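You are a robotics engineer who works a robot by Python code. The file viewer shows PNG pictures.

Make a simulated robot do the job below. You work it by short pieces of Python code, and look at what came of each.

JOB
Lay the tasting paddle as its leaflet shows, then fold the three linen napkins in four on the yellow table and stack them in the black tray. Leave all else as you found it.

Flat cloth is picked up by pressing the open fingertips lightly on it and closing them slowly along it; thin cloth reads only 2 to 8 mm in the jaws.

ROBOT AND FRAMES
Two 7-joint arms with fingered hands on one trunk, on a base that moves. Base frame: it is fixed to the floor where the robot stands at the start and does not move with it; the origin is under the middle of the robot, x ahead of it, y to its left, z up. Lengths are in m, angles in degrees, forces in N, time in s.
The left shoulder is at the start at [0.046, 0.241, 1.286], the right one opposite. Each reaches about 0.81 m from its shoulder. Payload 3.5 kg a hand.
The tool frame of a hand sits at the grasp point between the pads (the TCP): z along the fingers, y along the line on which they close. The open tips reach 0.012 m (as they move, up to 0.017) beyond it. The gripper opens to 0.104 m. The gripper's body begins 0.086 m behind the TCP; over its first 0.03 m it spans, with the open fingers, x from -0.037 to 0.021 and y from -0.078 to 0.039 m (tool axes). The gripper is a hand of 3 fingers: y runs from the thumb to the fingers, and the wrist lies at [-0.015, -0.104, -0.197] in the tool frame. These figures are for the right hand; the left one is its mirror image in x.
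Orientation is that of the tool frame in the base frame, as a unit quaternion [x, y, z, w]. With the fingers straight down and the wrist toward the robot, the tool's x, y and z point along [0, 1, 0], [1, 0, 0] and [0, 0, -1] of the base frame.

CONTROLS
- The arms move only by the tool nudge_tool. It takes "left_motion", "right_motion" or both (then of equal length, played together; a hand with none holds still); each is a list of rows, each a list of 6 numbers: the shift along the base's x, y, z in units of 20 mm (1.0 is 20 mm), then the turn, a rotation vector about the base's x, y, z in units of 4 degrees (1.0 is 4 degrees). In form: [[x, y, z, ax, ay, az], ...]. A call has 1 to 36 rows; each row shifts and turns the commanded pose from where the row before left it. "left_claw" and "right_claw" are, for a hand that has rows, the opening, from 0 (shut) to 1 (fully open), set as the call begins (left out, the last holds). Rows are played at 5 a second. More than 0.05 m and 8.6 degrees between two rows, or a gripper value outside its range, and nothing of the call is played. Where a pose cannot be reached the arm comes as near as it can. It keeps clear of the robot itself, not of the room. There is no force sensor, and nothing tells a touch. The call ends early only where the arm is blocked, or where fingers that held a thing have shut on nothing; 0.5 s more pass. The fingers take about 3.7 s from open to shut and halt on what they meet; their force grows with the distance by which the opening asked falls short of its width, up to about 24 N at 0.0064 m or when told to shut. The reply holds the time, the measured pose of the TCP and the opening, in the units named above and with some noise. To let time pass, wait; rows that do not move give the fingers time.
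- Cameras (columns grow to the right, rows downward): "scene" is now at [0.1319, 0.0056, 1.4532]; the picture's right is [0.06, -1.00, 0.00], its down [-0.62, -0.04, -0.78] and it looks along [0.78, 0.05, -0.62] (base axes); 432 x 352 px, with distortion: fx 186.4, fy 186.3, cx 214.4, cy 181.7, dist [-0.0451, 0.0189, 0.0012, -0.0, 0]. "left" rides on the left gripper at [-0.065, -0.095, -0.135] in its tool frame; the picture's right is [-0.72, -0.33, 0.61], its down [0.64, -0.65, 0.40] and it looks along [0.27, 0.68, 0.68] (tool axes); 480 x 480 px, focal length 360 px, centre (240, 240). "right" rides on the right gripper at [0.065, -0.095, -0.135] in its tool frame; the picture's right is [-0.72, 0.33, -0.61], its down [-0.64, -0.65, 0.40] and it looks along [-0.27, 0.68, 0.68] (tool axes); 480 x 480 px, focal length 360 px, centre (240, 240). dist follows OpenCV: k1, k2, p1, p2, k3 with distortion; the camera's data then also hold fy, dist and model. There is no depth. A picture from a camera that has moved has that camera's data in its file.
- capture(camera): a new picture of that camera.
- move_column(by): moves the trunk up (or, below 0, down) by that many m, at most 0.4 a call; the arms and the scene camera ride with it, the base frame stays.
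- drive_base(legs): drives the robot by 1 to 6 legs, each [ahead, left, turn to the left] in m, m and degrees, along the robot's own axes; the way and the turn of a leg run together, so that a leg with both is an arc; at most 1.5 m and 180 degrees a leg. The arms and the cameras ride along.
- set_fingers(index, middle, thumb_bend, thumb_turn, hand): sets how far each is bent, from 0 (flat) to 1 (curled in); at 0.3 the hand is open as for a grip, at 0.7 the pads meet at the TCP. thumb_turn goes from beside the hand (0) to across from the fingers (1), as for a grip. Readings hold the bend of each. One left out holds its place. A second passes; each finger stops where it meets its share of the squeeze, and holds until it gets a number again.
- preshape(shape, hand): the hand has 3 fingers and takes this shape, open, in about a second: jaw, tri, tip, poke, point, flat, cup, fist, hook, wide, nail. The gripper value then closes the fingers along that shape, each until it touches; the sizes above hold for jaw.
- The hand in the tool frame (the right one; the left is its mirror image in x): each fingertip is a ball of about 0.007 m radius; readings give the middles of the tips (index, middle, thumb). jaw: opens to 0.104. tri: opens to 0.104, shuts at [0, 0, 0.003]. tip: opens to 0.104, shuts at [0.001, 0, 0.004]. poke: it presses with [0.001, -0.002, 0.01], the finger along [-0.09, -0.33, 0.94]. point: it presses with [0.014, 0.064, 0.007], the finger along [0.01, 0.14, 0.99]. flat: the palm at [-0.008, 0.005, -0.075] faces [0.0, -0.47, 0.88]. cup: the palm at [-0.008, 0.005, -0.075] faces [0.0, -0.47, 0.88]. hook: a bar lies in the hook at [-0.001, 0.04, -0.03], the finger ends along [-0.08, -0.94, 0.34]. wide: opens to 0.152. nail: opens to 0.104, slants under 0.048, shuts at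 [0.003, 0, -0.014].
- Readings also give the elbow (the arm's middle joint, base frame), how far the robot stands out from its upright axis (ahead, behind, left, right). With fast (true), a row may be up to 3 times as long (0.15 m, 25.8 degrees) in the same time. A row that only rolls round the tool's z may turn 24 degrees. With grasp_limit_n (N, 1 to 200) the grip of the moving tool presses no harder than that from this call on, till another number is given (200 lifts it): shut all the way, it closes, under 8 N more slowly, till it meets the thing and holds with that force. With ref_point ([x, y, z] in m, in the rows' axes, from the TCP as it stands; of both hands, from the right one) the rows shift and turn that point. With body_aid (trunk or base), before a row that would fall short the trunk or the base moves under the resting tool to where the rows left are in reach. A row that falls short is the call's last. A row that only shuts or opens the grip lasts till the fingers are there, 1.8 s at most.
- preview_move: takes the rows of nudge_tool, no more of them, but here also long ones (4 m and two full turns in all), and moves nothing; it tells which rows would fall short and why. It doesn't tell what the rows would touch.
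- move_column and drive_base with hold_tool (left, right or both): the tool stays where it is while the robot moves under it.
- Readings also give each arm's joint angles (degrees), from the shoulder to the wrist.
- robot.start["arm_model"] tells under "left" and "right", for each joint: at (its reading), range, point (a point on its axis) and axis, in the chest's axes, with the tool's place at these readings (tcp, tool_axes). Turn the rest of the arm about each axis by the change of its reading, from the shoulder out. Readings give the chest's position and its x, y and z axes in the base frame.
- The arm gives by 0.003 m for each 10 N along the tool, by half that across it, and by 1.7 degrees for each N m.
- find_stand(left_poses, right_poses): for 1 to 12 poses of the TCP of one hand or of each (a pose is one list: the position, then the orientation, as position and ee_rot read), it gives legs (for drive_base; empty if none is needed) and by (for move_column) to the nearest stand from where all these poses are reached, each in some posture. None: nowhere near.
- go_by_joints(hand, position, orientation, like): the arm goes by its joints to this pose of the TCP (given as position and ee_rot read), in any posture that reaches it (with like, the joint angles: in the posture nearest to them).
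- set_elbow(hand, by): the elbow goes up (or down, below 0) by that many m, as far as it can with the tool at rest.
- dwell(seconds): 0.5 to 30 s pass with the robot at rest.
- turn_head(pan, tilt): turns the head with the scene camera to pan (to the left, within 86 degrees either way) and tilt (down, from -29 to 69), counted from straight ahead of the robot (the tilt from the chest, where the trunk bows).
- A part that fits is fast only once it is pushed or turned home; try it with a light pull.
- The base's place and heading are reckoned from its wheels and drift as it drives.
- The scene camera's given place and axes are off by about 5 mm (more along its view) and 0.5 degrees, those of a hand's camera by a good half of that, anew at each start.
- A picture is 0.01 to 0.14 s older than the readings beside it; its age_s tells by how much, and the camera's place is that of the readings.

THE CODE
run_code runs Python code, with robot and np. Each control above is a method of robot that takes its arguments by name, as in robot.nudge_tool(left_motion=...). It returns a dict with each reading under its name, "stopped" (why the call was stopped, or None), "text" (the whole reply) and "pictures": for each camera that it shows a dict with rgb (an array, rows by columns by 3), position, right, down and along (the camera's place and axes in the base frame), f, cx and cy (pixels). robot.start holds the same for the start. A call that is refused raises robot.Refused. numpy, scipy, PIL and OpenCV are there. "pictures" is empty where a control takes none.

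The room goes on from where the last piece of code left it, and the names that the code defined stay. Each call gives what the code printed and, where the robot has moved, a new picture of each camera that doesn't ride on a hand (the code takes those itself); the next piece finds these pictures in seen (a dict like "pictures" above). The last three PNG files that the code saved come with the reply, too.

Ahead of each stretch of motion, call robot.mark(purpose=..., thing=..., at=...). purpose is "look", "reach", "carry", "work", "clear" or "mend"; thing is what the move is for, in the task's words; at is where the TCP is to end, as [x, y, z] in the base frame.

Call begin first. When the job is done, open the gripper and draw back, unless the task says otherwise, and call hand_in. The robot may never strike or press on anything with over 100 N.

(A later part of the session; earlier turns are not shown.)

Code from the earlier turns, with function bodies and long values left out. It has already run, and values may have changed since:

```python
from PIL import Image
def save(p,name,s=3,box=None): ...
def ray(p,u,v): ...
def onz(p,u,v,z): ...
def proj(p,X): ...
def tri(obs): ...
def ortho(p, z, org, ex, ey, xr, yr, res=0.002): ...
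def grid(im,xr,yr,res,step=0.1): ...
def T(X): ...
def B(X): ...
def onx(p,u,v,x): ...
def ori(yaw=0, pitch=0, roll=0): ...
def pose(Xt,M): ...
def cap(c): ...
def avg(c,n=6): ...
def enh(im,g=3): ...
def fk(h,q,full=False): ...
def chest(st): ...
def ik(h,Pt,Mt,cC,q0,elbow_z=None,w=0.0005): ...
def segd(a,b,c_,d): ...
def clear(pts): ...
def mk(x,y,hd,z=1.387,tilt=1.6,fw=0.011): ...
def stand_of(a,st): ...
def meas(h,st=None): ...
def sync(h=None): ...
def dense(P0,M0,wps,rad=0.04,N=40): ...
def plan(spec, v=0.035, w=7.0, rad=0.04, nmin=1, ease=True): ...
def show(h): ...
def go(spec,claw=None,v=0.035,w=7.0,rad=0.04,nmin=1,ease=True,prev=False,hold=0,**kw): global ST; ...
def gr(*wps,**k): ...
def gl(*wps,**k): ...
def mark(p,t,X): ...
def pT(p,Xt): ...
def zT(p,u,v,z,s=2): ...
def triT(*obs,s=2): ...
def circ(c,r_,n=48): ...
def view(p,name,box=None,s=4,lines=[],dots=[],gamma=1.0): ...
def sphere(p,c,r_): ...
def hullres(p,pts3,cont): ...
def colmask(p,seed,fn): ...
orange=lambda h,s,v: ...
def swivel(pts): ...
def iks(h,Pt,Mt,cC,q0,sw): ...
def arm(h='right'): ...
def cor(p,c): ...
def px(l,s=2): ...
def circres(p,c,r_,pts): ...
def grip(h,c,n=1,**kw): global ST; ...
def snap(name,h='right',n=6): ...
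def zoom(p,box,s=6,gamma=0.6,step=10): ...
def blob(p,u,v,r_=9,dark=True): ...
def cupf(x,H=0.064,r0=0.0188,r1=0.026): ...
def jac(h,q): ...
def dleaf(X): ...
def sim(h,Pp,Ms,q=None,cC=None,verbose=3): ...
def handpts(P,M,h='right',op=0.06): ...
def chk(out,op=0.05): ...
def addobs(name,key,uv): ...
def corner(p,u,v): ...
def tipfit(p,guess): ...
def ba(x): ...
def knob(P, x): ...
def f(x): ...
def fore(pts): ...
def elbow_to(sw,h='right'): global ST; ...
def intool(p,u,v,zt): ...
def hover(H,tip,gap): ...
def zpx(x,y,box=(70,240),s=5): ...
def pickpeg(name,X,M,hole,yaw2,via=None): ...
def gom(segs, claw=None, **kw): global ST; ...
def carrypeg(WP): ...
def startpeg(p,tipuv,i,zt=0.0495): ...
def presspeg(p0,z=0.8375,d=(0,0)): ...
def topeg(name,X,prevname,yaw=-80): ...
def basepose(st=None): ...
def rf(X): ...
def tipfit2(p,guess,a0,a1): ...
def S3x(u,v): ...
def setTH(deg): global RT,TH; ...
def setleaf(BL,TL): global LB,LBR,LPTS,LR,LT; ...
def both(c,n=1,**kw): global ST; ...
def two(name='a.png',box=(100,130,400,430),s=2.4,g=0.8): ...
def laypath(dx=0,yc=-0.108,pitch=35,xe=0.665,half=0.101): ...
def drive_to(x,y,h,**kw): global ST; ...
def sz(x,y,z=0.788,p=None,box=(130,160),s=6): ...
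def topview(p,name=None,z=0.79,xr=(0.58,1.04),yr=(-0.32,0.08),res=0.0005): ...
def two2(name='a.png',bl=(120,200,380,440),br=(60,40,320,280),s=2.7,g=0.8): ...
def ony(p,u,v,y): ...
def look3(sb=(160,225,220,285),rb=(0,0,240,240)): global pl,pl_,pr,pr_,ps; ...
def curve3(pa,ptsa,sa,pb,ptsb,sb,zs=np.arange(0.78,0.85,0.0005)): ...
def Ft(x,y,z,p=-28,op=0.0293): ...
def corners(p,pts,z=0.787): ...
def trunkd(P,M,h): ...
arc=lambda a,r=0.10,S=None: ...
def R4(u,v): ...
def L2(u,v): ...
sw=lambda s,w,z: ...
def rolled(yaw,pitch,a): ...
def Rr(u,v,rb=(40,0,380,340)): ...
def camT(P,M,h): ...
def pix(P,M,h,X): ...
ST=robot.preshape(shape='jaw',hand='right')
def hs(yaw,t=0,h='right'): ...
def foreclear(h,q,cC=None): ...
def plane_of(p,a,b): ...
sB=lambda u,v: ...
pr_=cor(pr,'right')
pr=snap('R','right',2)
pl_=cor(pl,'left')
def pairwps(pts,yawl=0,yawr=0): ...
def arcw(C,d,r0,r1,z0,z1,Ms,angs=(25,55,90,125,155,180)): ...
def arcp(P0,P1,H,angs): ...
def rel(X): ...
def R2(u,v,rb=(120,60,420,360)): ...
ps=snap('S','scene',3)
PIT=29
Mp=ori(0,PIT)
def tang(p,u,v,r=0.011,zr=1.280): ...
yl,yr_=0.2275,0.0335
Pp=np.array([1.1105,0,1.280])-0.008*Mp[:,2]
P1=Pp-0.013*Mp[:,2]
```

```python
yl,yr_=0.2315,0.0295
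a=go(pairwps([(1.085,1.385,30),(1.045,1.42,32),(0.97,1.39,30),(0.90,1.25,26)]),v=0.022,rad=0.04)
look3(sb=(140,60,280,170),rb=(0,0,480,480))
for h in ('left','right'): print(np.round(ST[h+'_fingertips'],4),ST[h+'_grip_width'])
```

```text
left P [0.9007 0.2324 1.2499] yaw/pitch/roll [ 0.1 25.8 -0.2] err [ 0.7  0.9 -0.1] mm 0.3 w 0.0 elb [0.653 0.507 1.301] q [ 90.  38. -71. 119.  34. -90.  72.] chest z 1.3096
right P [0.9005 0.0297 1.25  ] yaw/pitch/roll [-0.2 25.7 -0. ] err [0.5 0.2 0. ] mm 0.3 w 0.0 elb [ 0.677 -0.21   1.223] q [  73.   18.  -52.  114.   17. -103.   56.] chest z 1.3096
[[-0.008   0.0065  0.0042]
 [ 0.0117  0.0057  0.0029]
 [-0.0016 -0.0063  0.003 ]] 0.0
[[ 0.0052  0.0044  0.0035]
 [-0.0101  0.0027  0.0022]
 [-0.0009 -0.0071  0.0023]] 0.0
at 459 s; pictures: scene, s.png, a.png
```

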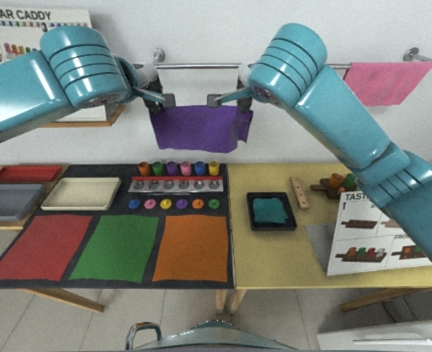

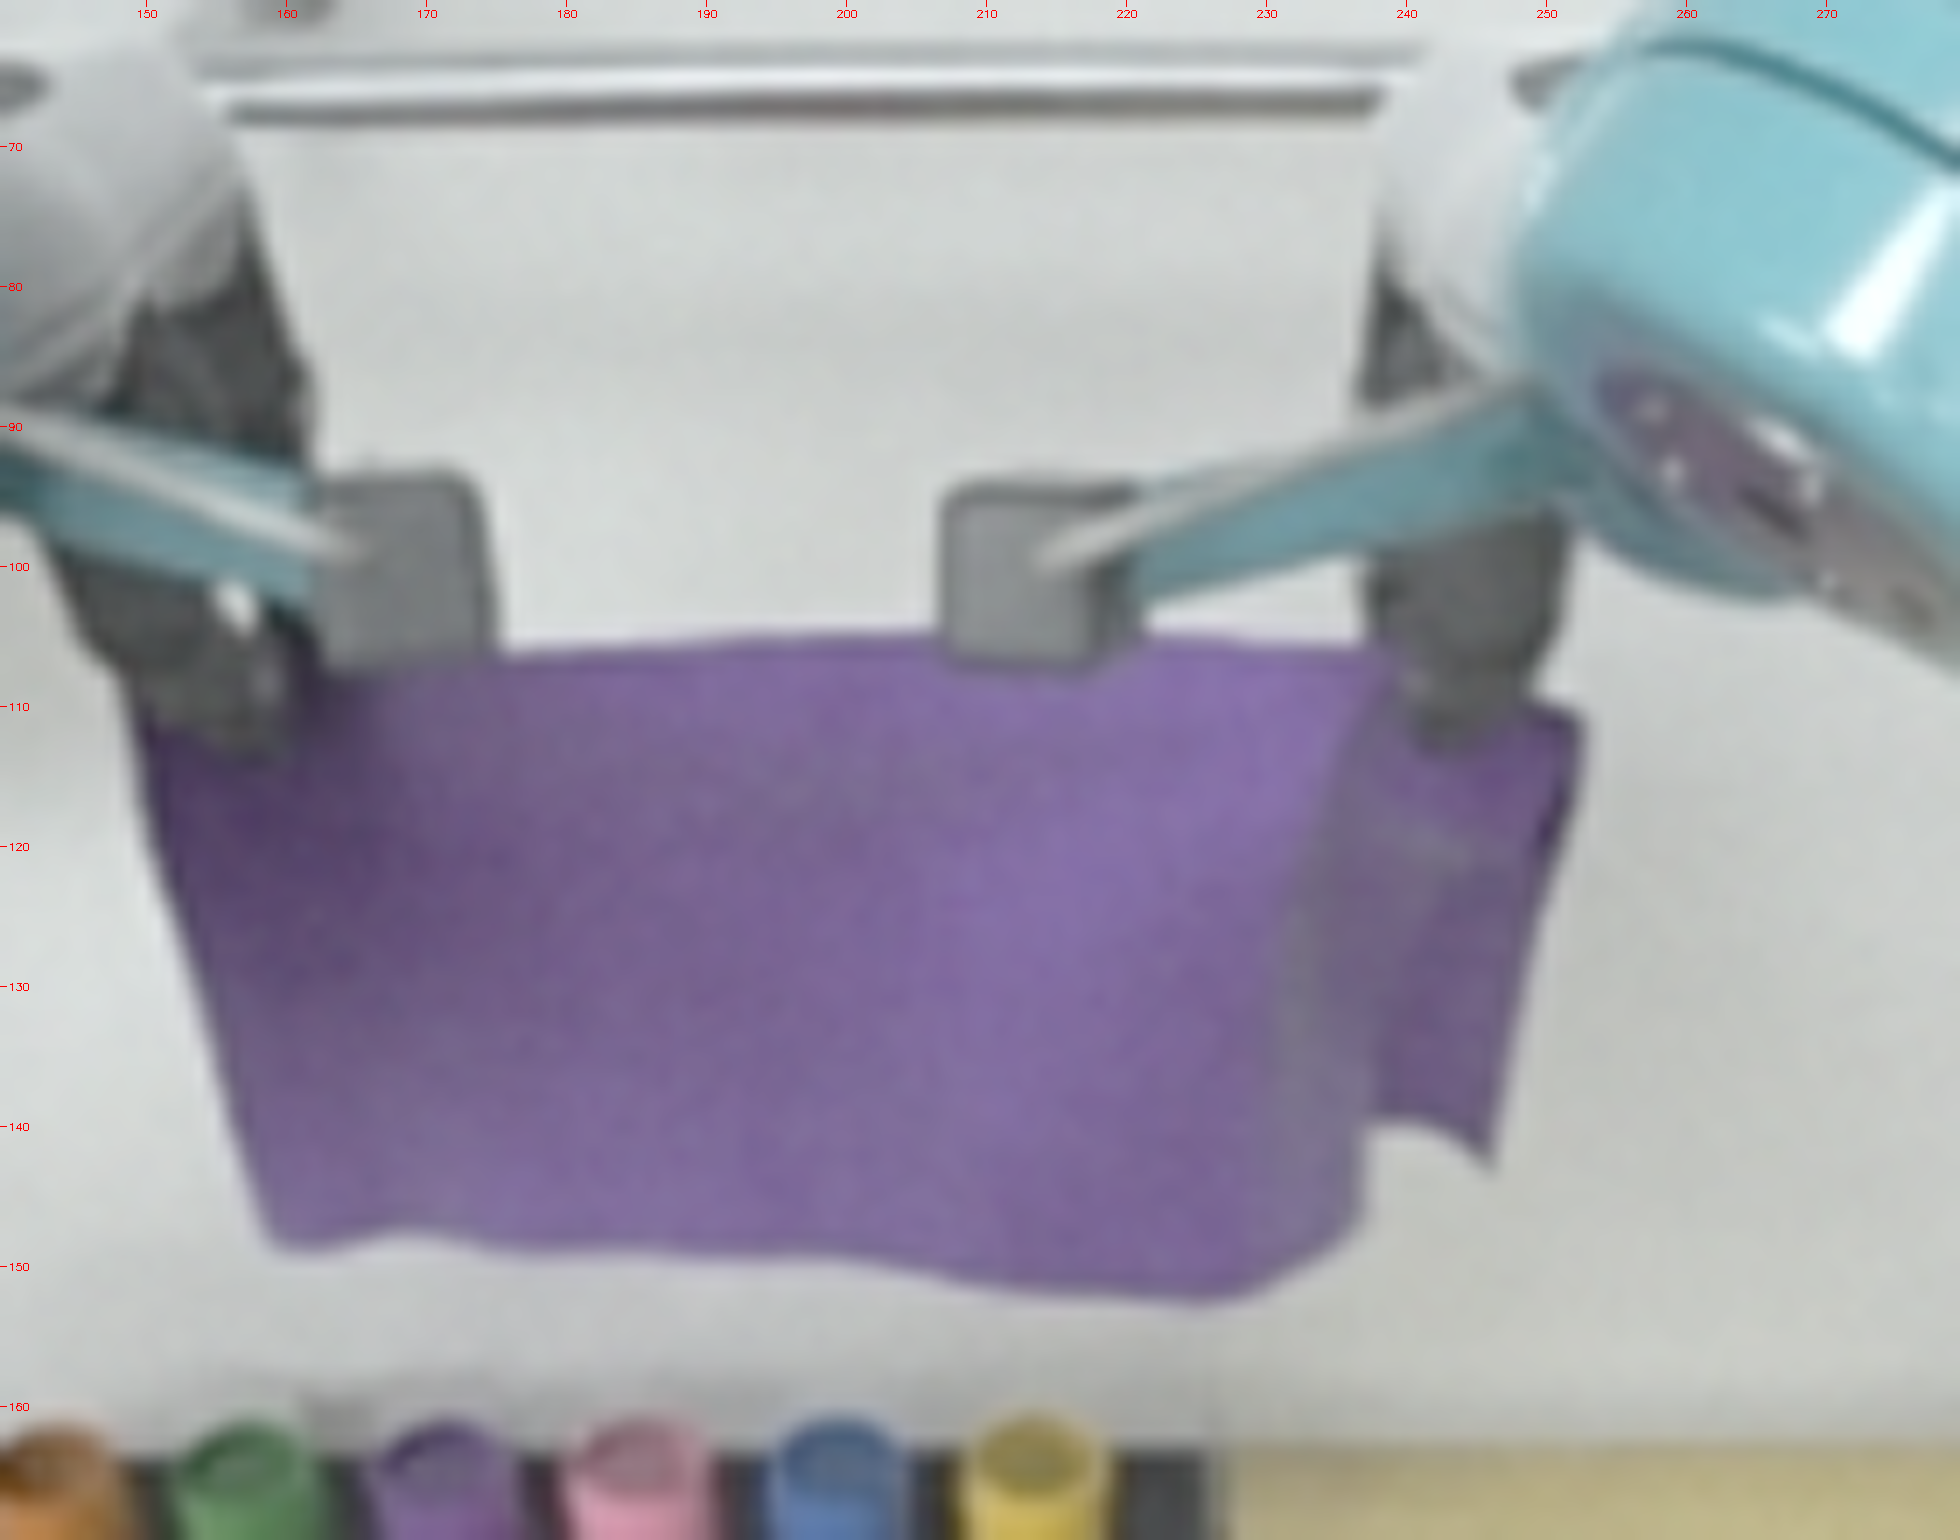

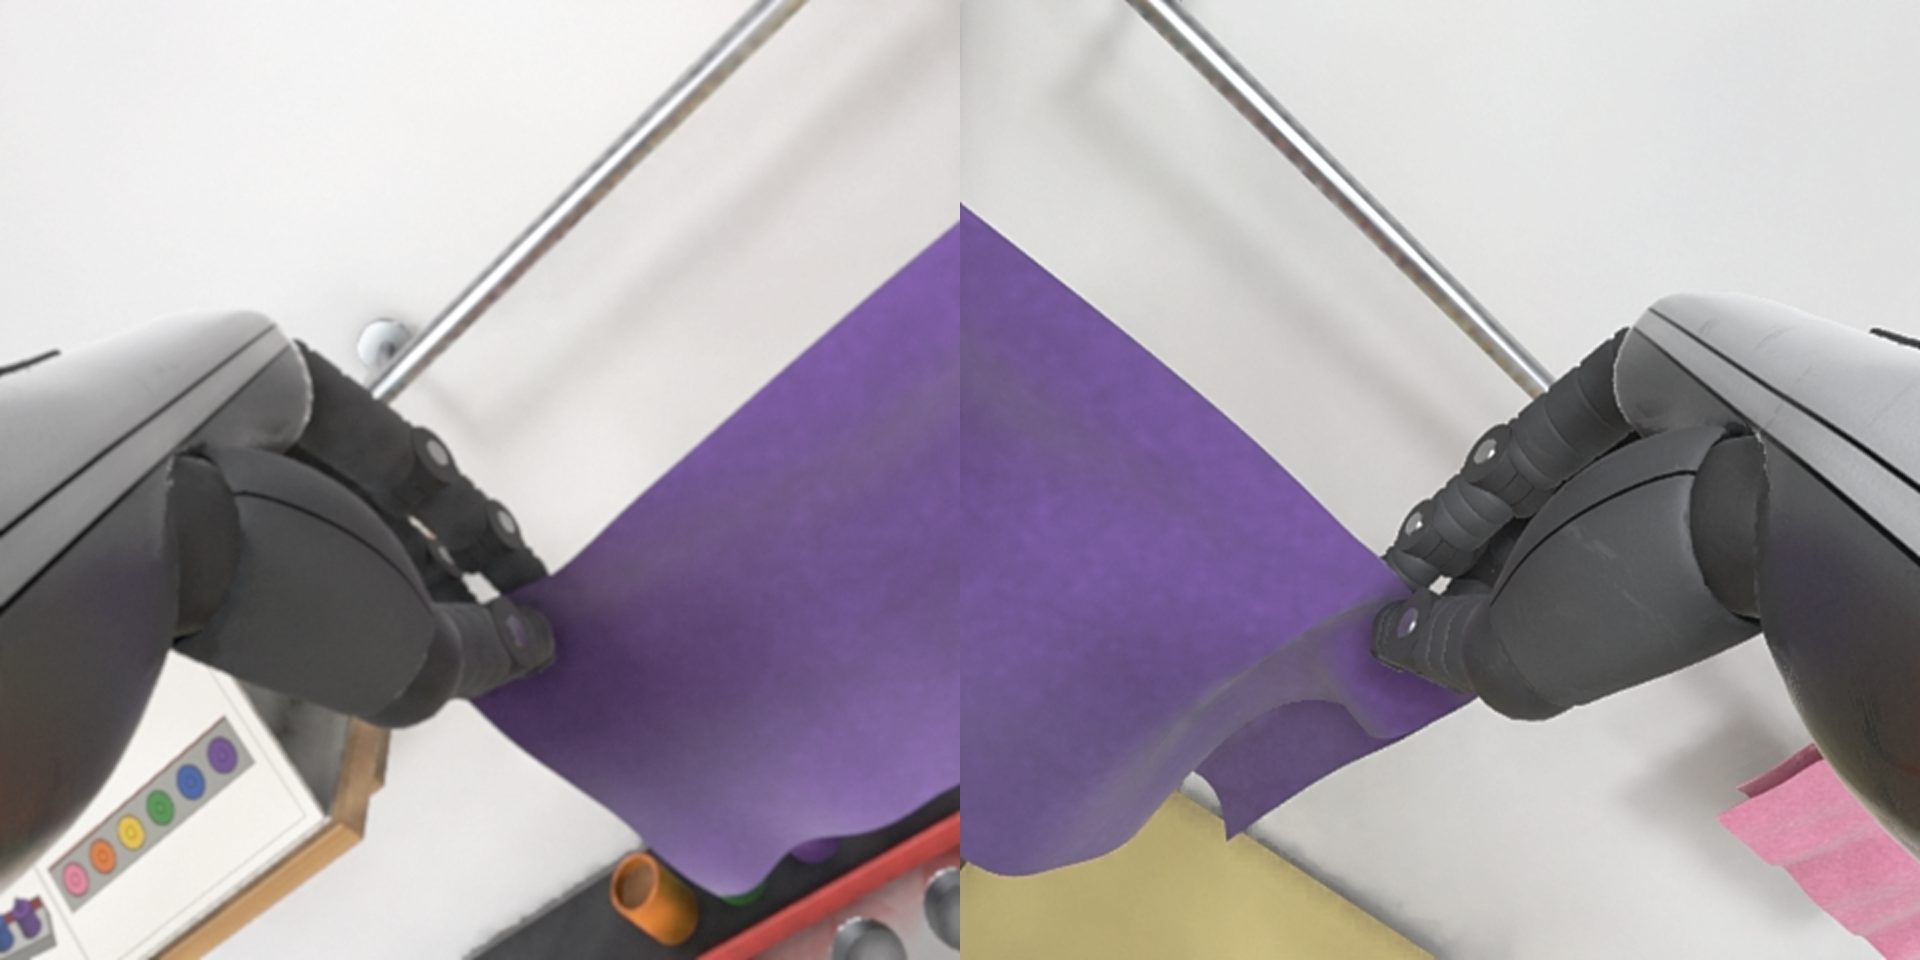

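```python
drive_to(0.338,-0.122,-0.3)
yl,yr_=-0.004,-0.207
pts=[(0.85,1.12,22,-4,-7),(0.81,1.0,20,-8,-12)]
spec={'left':[((x,yl,z),ori(a1,p,0)) for x,z,p,a1,r in pts],'right':[((x,yr_,z),ori(0,p,r)) for x,z,p,a1,r in pts]}
out=go(spec,v=0.03,prev=True)
for h in out: q=sim(h,out[h][1],out[h][2],verbose=3)
print('leaf',np.round([dleaf(handpts(P,M,'right',0.012)) for P,M in zip(out['right'][1],out['right'][2])],3))
print('cams',np.round([np.linalg.norm(camT(a,b,'left')[0]-camT(c,d_,'right')[0]) for a,b,c,d_ in zip(out['left'][1],out['left'][2],out['right'][1],out['right'][2])],3))
```

```text
None (array([ 0.3339, -0.1208,  0.    ]), np.float64(-0.10000000000000142))
left P [0.881  0.0063 1.2502] yaw/pitch/roll [ 0.1 25.8 -0.2] err [0. 0. 0.] mm 0.0 w 0.0 elb [0.635 0.281 1.301] q [ 90.  38. -71. 119.  34. -90.  72.] chest z 1.3096
right P [ 0.8803 -0.1962  1.2504] yaw/pitch/roll [-0.2 25.8 -0.1] err [0. 0. 0.] mm 0.0 w 0.0 elb [ 0.657 -0.437  1.223] q [  73.   18.  -52.  114.   17. -103.   56.] chest z 1.3096
10 every row is in reach
left fingertips at the last pose, as now bent (base frame): [[0.68, 0.451, 0.999], [0.671, 0.469, 1.0], [0.665, 0.452, 0.995]]
right fingertips at the last pose, as now bent (base frame): [[0.786, 0.296, 0.996], [0.795, 0.281, 1.001], [0.781, 0.284, 0.996]]
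0 [0.881 0.006 1.25 ] [ 90.  38. -71. 119.  34. -90.  72.] err 0.000 sw -78 elb [0.63 0.28 1.3 ] leaf: fore 0.465 hand 0.352 cam 0.369
3 [0.864 0.001 1.177] [ 82.  40. -75. 124.  27. -87.  76.] err 0.000 sw -79 elb [0.62 0.29 1.27] leaf: fore 0.422 hand 0.305 cam 0.322
6 [ 0.84  -0.004  1.091] [ 72.  42. -82. 126.  17. -81.  80.] err 0.000 sw -80 elb [0.61 0.3  1.23] leaf: fore 0.382 hand 0.268 cam 0.282
9 [ 0.813 -0.004  1.01 ] [ 63.  43. -88. 124.   4. -75.  84.] err 0.000 sw -81 elb [0.59 0.3  1.19] leaf: fore 0.364 hand 0.262 cam 0.269
10 [ 0.81  -0.004  1.   ] [ 62.  43. -89. 124.   3. -74.  85.] err 0.000 sw -81 elb [0.58 0.3  1.18] leaf: fore 0.363 hand 0.263 cam 0.269
0 [ 0.88  -0.196  1.25 ] [  73.   18.  -52.  114.   17. -103.   56.] err 0.000 sw 55 elb [ 0.66 -0.44  1.22] leaf: fore 0.249 hand 0.235 cam 0.335
3 [ 0.863 -0.202  1.177] [  66.   21.  -58.  118.   12. -102.   58.] err 0.000 sw 57 elb [ 0.64 -0.45  1.19] leaf: fore 0.237 hand 0.162 cam 0.277
6 [ 0.84  -0.207  1.091] [ 58.  24. -66. 119.   4. -99.  62.] err 0.000 sw 59 elb [ 0.61 -0.46  1.15] leaf: fore 0.235 hand 0.084 cam 0.225
9 [ 0.813 -0.207  1.01 ] [ 50.  24. -75. 117.  -6. -96.  66.] err 0.000 sw 59 elb [ 0.59 -0.46  1.12] leaf: fore 0.217 hand 0.060 cam 0.204
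10 [ 0.81  -0.207  1.   ] [ 49.  24. -76. 116.  -7. -96.  67.] err 0.000 sw 59 elb [ 0.59 -0.46  1.11] leaf: fore 0.215 hand 0.061 cam 0.203
leaf [0.218 0.202 0.174 0.145 0.117 0.09  0.064 0.044 0.038 0.039 0.04 ]
cams [0.072 0.072 0.072 0.072 0.073 0.073 0.074 0.074 0.075 0.076 0.076]
at 466 s; pictures: scene
```

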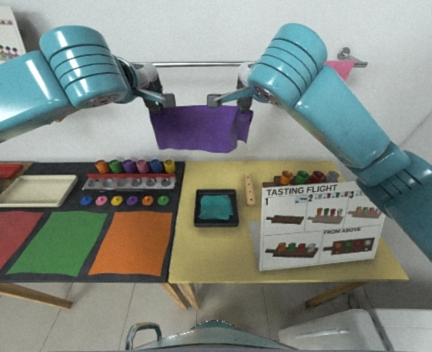

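```python
pts=[(0.845,1.12,22,-4,-7),(0.80,0.96,20,-8,-13)]
spec={'left':[((x,yl,z),ori(a1,p,0)) for x,z,p,a1,r in pts],'right':[((x,yr_,z),ori(0,p,r)) for x,z,p,a1,r in pts]}
a=go(spec,v=0.028)
look3(sb=(155,175,275,275),rb=(0,0,480,480))
```

```text
left P [ 0.7997 -0.005   0.9596] yaw/pitch/roll [-8.3 20.  -0.1] err [-0.3 -1.  -0.4] mm 0.3 w 0.0 elb [0.575 0.3   1.166] q [ 58.  43. -92. 121.  -4. -72.  88.] chest z 1.309
right P [ 0.7997 -0.2082  0.9595] yaw/pitch/roll [  0.1  20.1 -13. ] err [-0.3 -1.2 -0.5] mm 0.2 w 0.0 elb [ 0.573 -0.463  1.1  ] q [ 46.  24. -79. 113. -12. -93.  70.] chest z 1.309
at 474 s; pictures: scene, s.png, a.png
```

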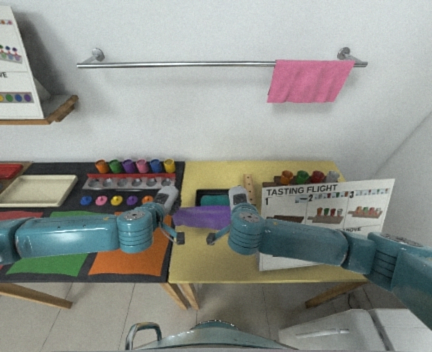

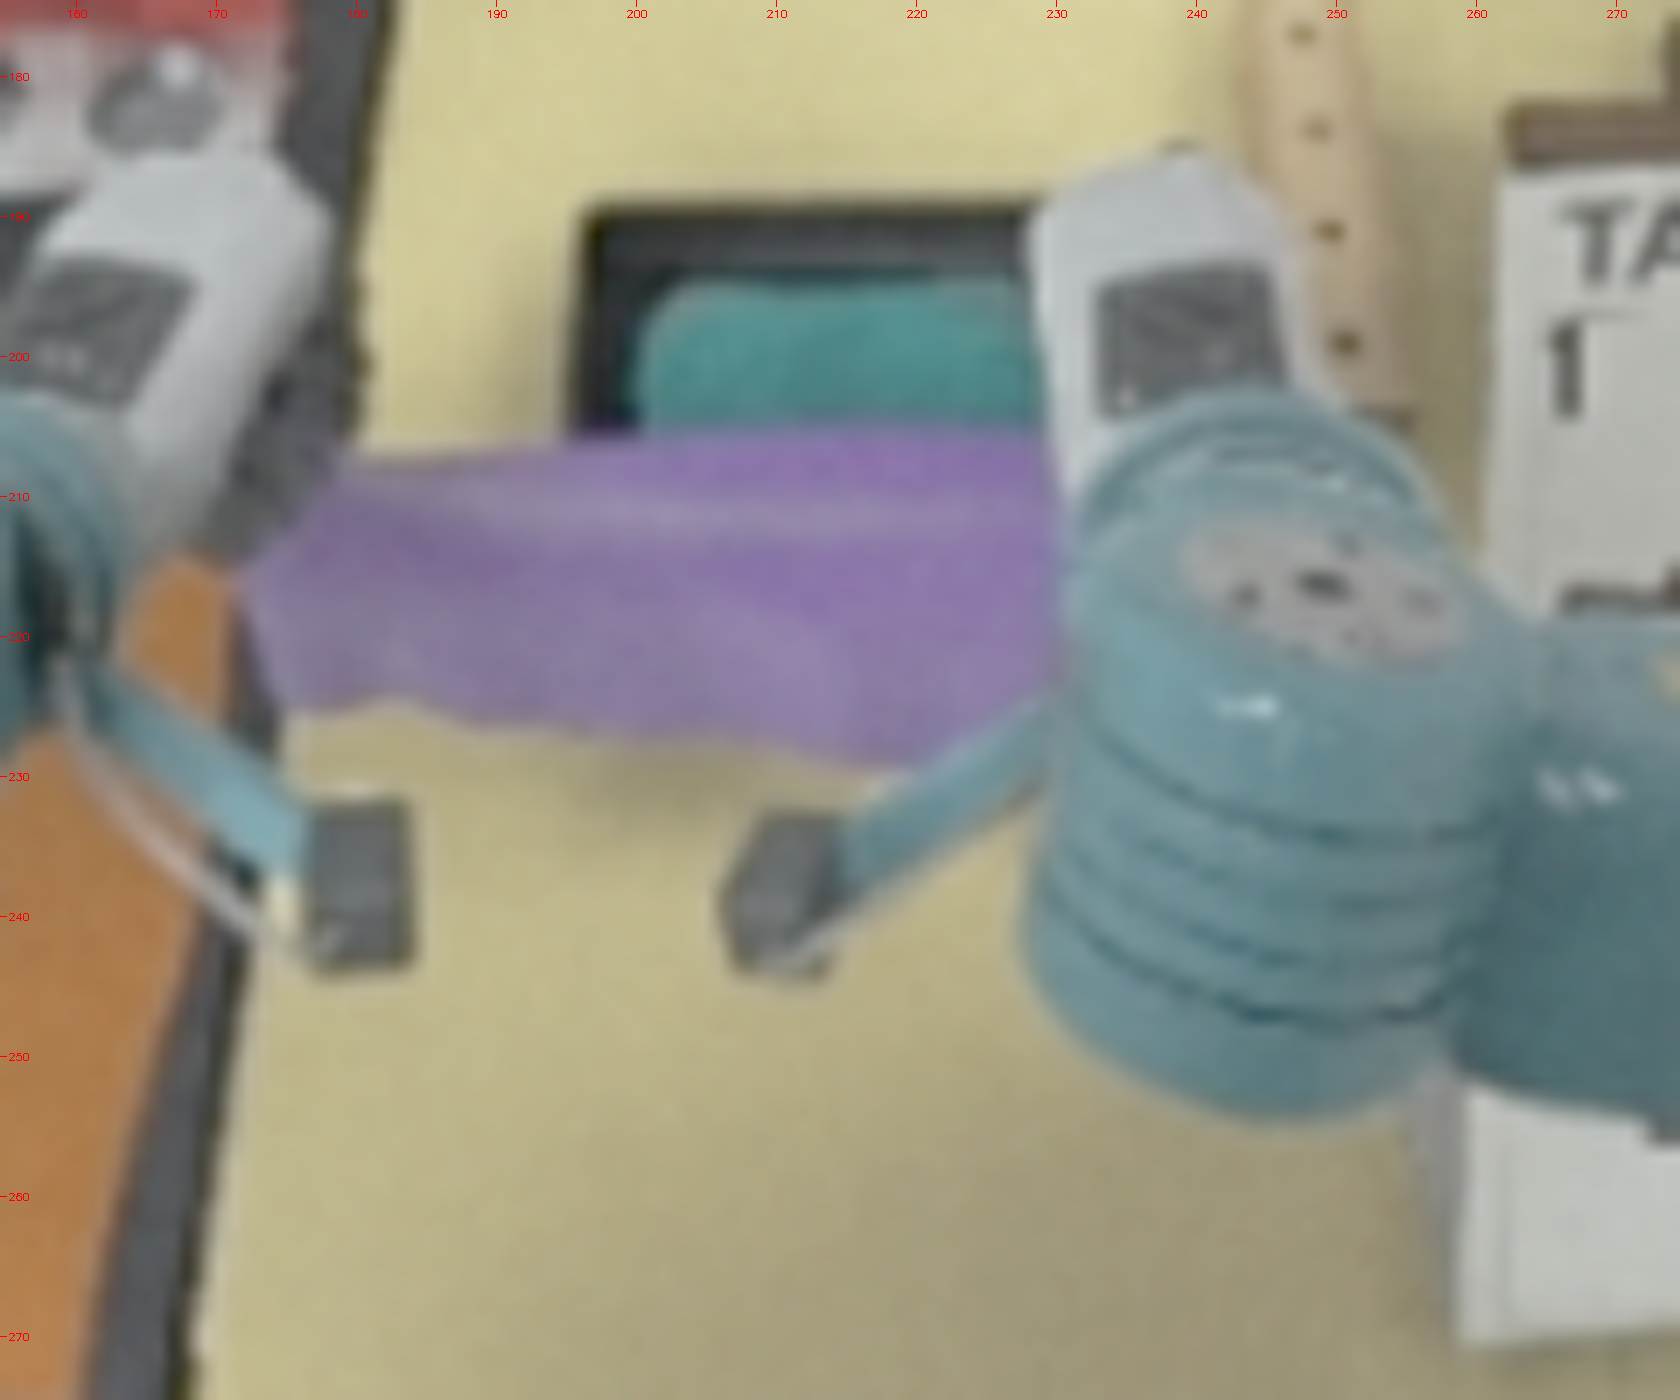

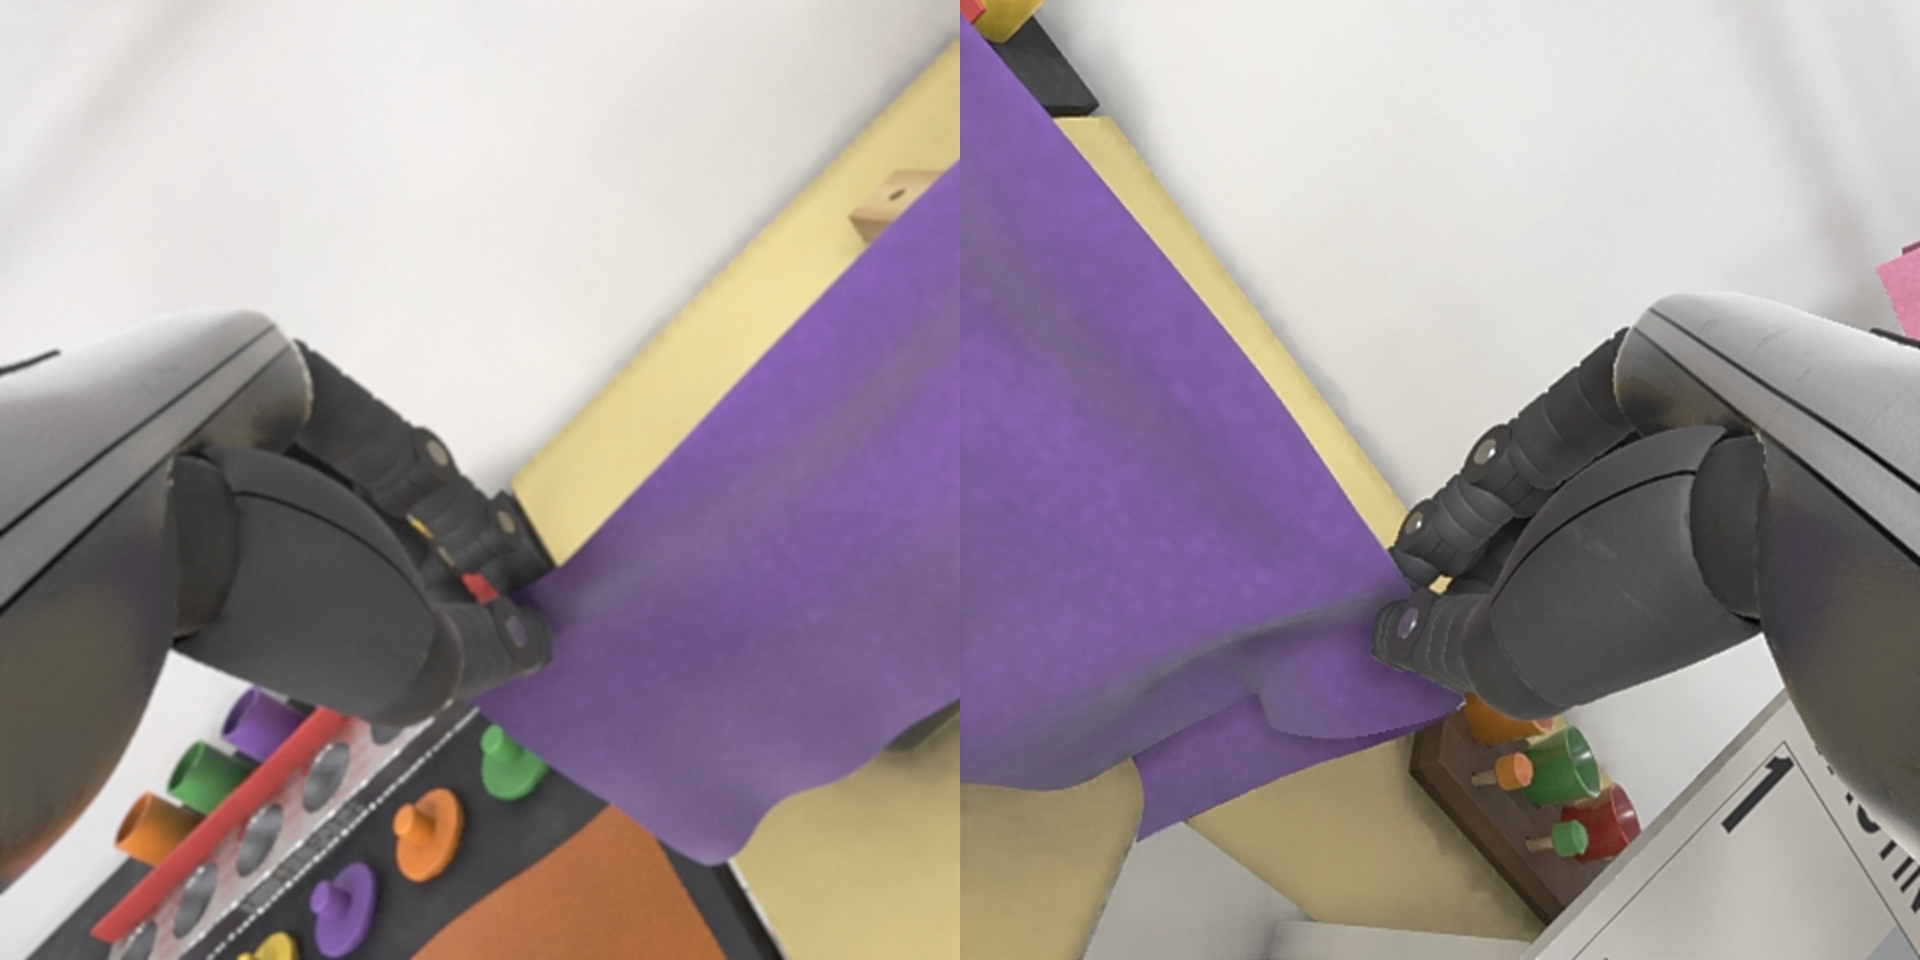

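```python
Mr_=ori(-5,15,-23);Ml_=ori(-15,15,0)
Pl_=np.array([0.785,yl+0.001,0.925]);Pr_=np.array([0.785,yr_,0.925])
print(camT(Pl_,Ml_,'left')[0],camT(Pr_,Mr_,'right')[0],dleaf(handpts(Pr_,Mr_,'right',0.012)))
out=go({'left':[(Pl_,Ml_)],'right':[(Pr_,Mr_)]},v=0.012,w=4,prev=True)
a=go({'left':[(Pl_,Ml_)],'right':[(Pr_,Mr_)]},v=0.012,w=4)
look3(sb=(155,175,275,275),rb=(0,0,480,480))
```

```text
[ 0.6458 -0.033   1.0308] [ 0.6676 -0.0952  0.997 ] 0.04905833905727644
5 every row is in reach
left fingertips at the last pose, as now bent (base frame): [[0.658, 0.436, 0.923], [0.651, 0.455, 0.924], [0.644, 0.438, 0.921]]
right fingertips at the last pose, as now bent (base frame): [[0.766, 0.281, 0.92], [0.773, 0.266, 0.927], [0.76, 0.269, 0.921]]
left P [ 0.7845 -0.0044  0.925 ] yaw/pitch/roll [-15.   14.8  -0.1] err [-0.5 -1.4  0. ] mm 0.2 w 0.0 elb [0.568 0.307 1.166] q [ 57.  44. -94. 118.  -1. -62.  84.] chest z 1.309
right P [ 0.7847 -0.2076  0.9247] yaw/pitch/roll [ -4.9  14.9 -22.9] err [-0.3 -0.6 -0.3] mm 0.2 w 0.0 elb [ 0.576 -0.418  1.087] q [  45.   16.  -81.  102.  -12. -102.   67.] chest z 1.309
at 476 s; pictures: scene, s.png, a.png
```

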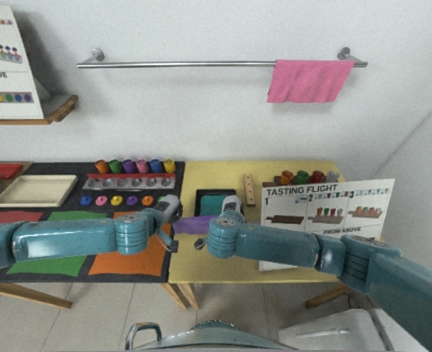

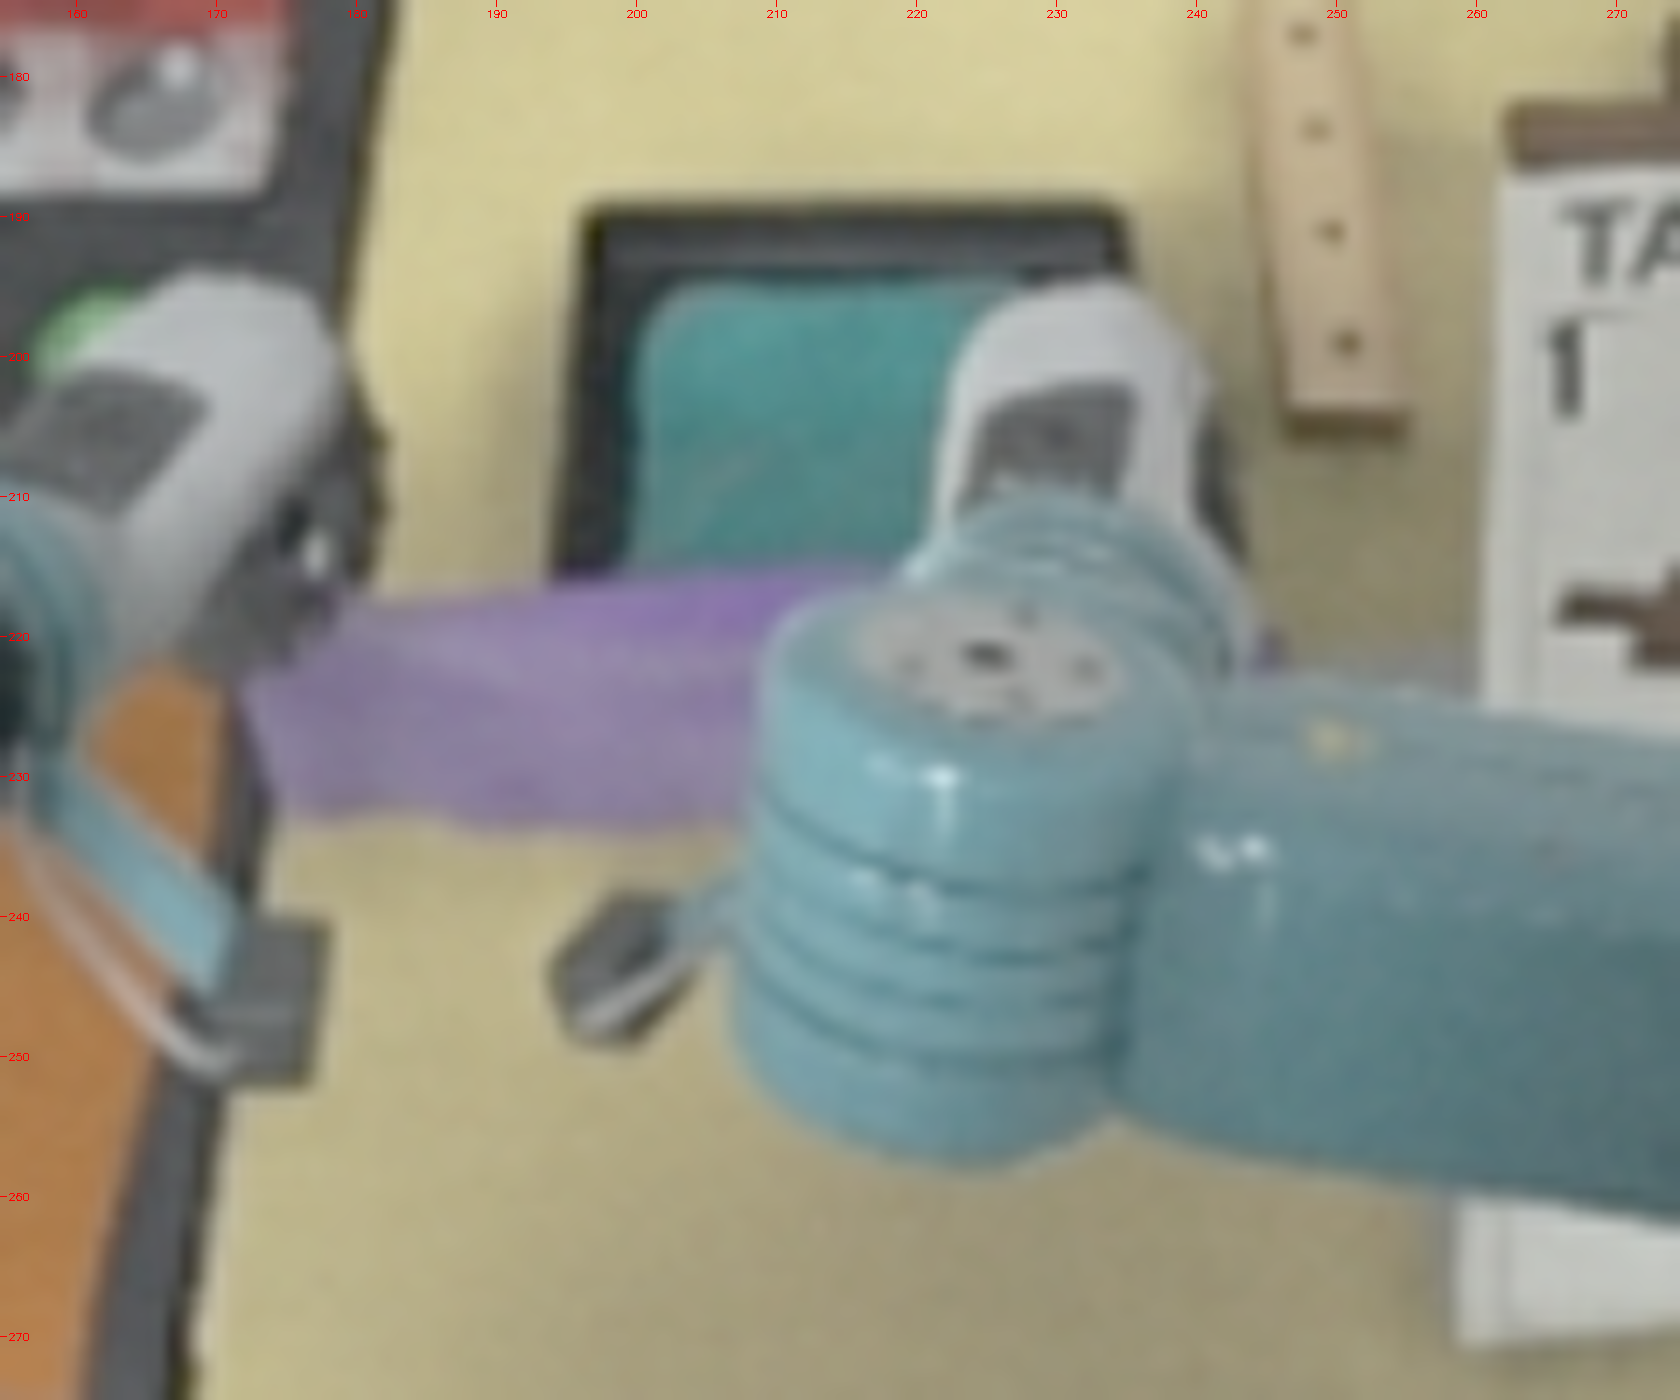

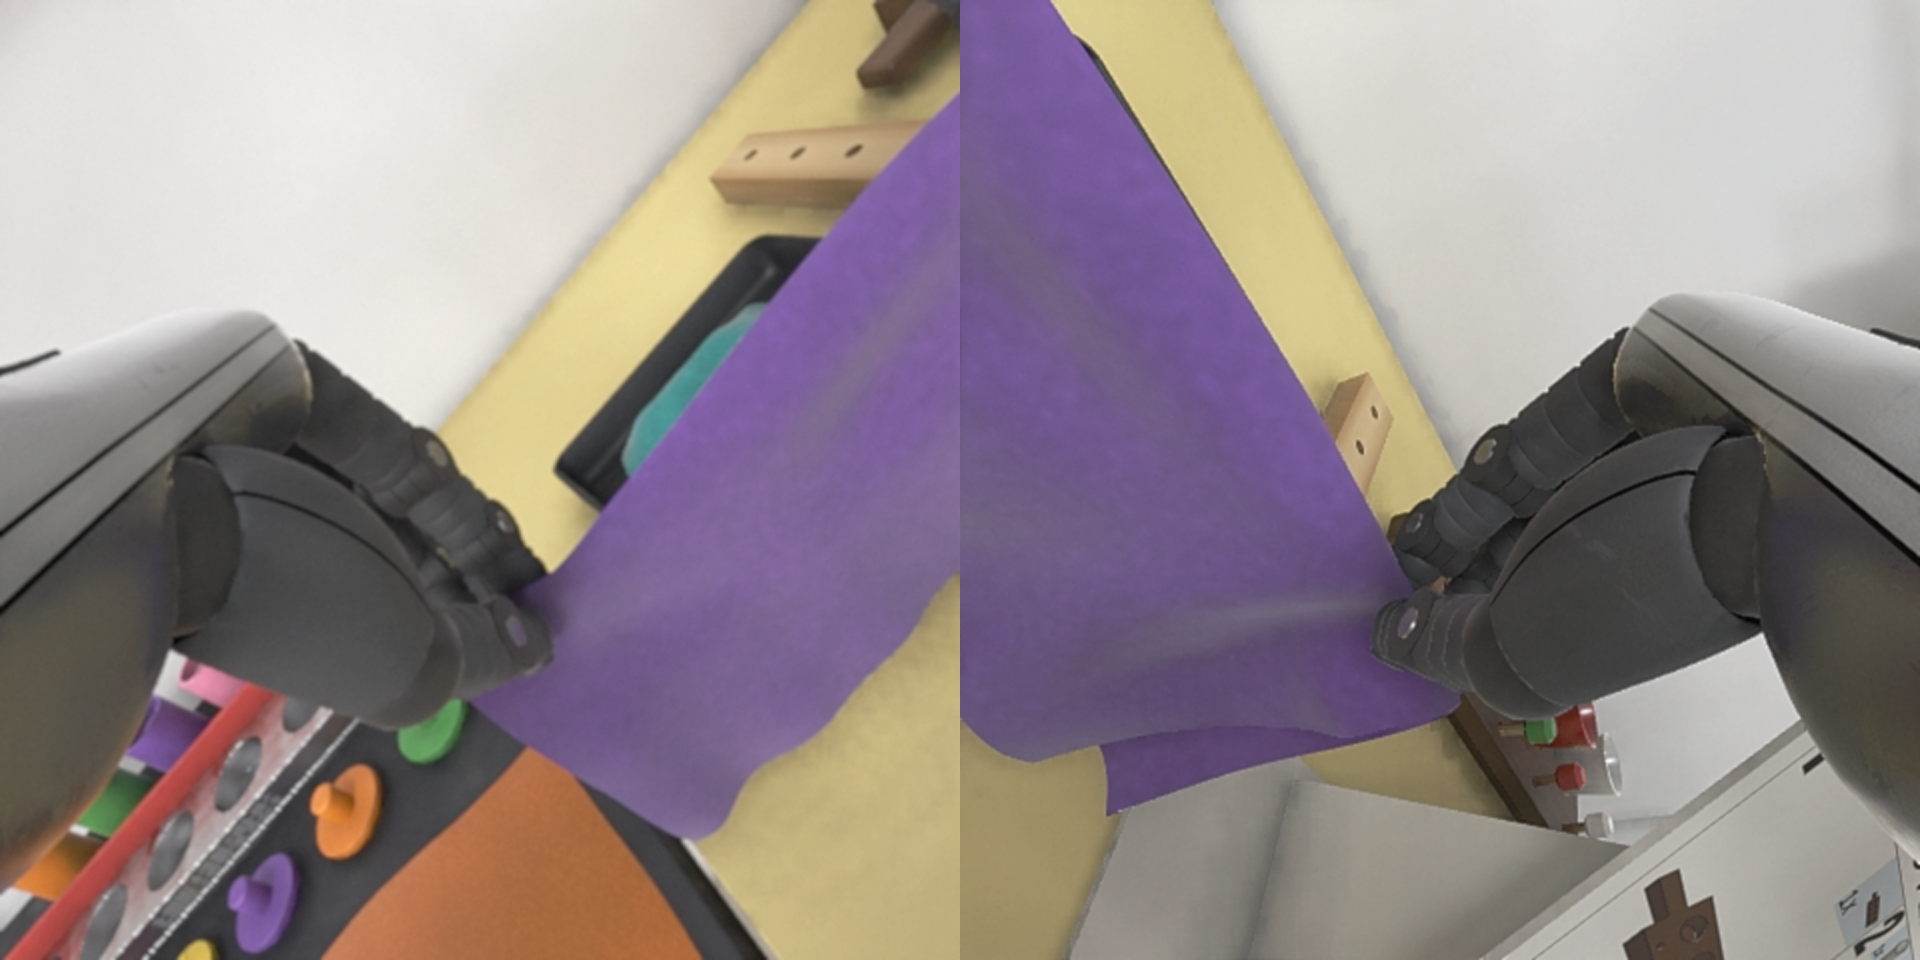

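```python
X=tri([(pl_,*L2(700,838)),(ps,155+282/14-.5,175+820/14-.5)]);print('L corner',T(X[0]).round(4),X[1])
for z in (0.80,0.81,0.82):
    corners(pl_,{'Lc':(700,838),'Lmid':(910,640)},z);corners(pr_,{'Rfront':(1030-960,762),'Rback':(1108-960,815)},z)
corners(pl_,{'table edge':(765,955),'t2':(690,845)},0.7825)
corners(pr_,{'leaf base':(1068-960,955),'lb2':(1118-960,820)},0.7835)
corners(pl_,{'tray BL':(554,468)},0.81)
for nm,(u,v) in {'trayBL':(155+585/14,175+205/14),'leafFL':(155+1458/14,175+1345/14)}.items(): print(nm,T(onz(ps,u-0.5,v-0.5,0.81 if 'tray' in nm else 0.785)).round(4))
```

```text
L corner [0.7618 0.0125 0.8461] [0.0038, 0.0038]
Lc [0.7901 0.0191 0.8   ]
Lmid [ 0.7829 -0.0743  0.8   ]
Rfront [ 0.7652 -0.2146  0.8   ]
Rback [ 0.7673 -0.2476  0.8   ]
Lc [0.7838 0.0168 0.81  ]
Lmid [ 0.777  -0.0725  0.81  ]
Rfront [ 0.76   -0.2087  0.81  ]
Rback [ 0.762 -0.24   0.81 ]
Lc [0.7776 0.0145 0.82  ]
Lmid [ 0.771  -0.0707  0.82  ]
Rfront [ 0.7548 -0.2027  0.82  ]
Rback [ 0.7567 -0.2324  0.82  ]
table edge [0.7607 0.0295 0.7825]
t2 [0.802  0.0276 0.7825]
leaf base [ 0.7375 -0.2702  0.7835]
lb2 [ 0.7768 -0.2648  0.7835]
tray BL [ 0.992 -0.048  0.81 ]
trayBL [ 0.9952 -0.0449  0.81  ]
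leafFL [ 0.6507 -0.2765  0.785 ]
at 476 s; pictures: none, as the robot has not moved
```

```python
mark('work','purple napkin: first fold, laid on the yellow table',(0.672,yl,0.807))
L=[(0.792,0.908,15),(0.780,0.893,15),(0.742,0.870,15),(0.702,0.838,15),(0.673,0.808,15)]
Rr=[(0.800,0.908,-23),(0.784,0.892,-23),(0.740,0.868,-20),(0.696,0.837,-15),(0.664,0.808,-10)]
spec={'left':[((x,yl+0.002,z),ori(-15+1.5*i,p,0)) for i,(x,z,p) in enumerate(L)],'right':[((x,yr_+0.002,z),ori(-5+1.2*i,15,r)) for i,(x,z,r) in enumerate(Rr)]}
out=go(spec,v=0.014,w=4,rad=0.02,prev=True)
print('leaf',np.round([dleaf(handpts(P,M,'right',0.012)) for P,M in zip(out['right'][1],out['right'][2])],3))
a=go(spec,v=0.014,w=4,rad=0.02)
look3(sb=(155,205,275,295),rb=(0,0,480,480))
```

```text
15 every row is in reach
left fingertips at the last pose, as now bent (base frame): [[0.566, 0.375, 0.806], [0.557, 0.393, 0.807], [0.551, 0.376, 0.804]]
right fingertips at the last pose, as now bent (base frame): [[0.664, 0.214, 0.804], [0.673, 0.199, 0.808], [0.659, 0.202, 0.804]]
leaf [0.049 0.053 0.062 0.062 0.06  0.056 0.054 0.052 0.051 0.05  0.05  0.05  0.051 0.052 0.053 0.053]
left P [ 0.673  -0.0034  0.8085] yaw/pitch/roll [-9.1 15.1 -0.2] err [-0.  -1.4  0.5] mm 0.3 w 0.0 elb [0.507 0.287 1.092] q [  35.   40. -100.  111.  -29.  -70.  101.] chest z 1.3093
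right P [ 0.6635 -0.2067  0.808 ] yaw/pitch/roll [ -0.3  15.  -10. ] err [-0.5 -1.7  0. ] mm 0.1 w 0.0 elb [ 0.492 -0.462  1.046] q [ 28.  24. -93. 104. -29. -89.  89.] chest z 1.3093
at 480 s; pictures: scene, s.png, a.png
```

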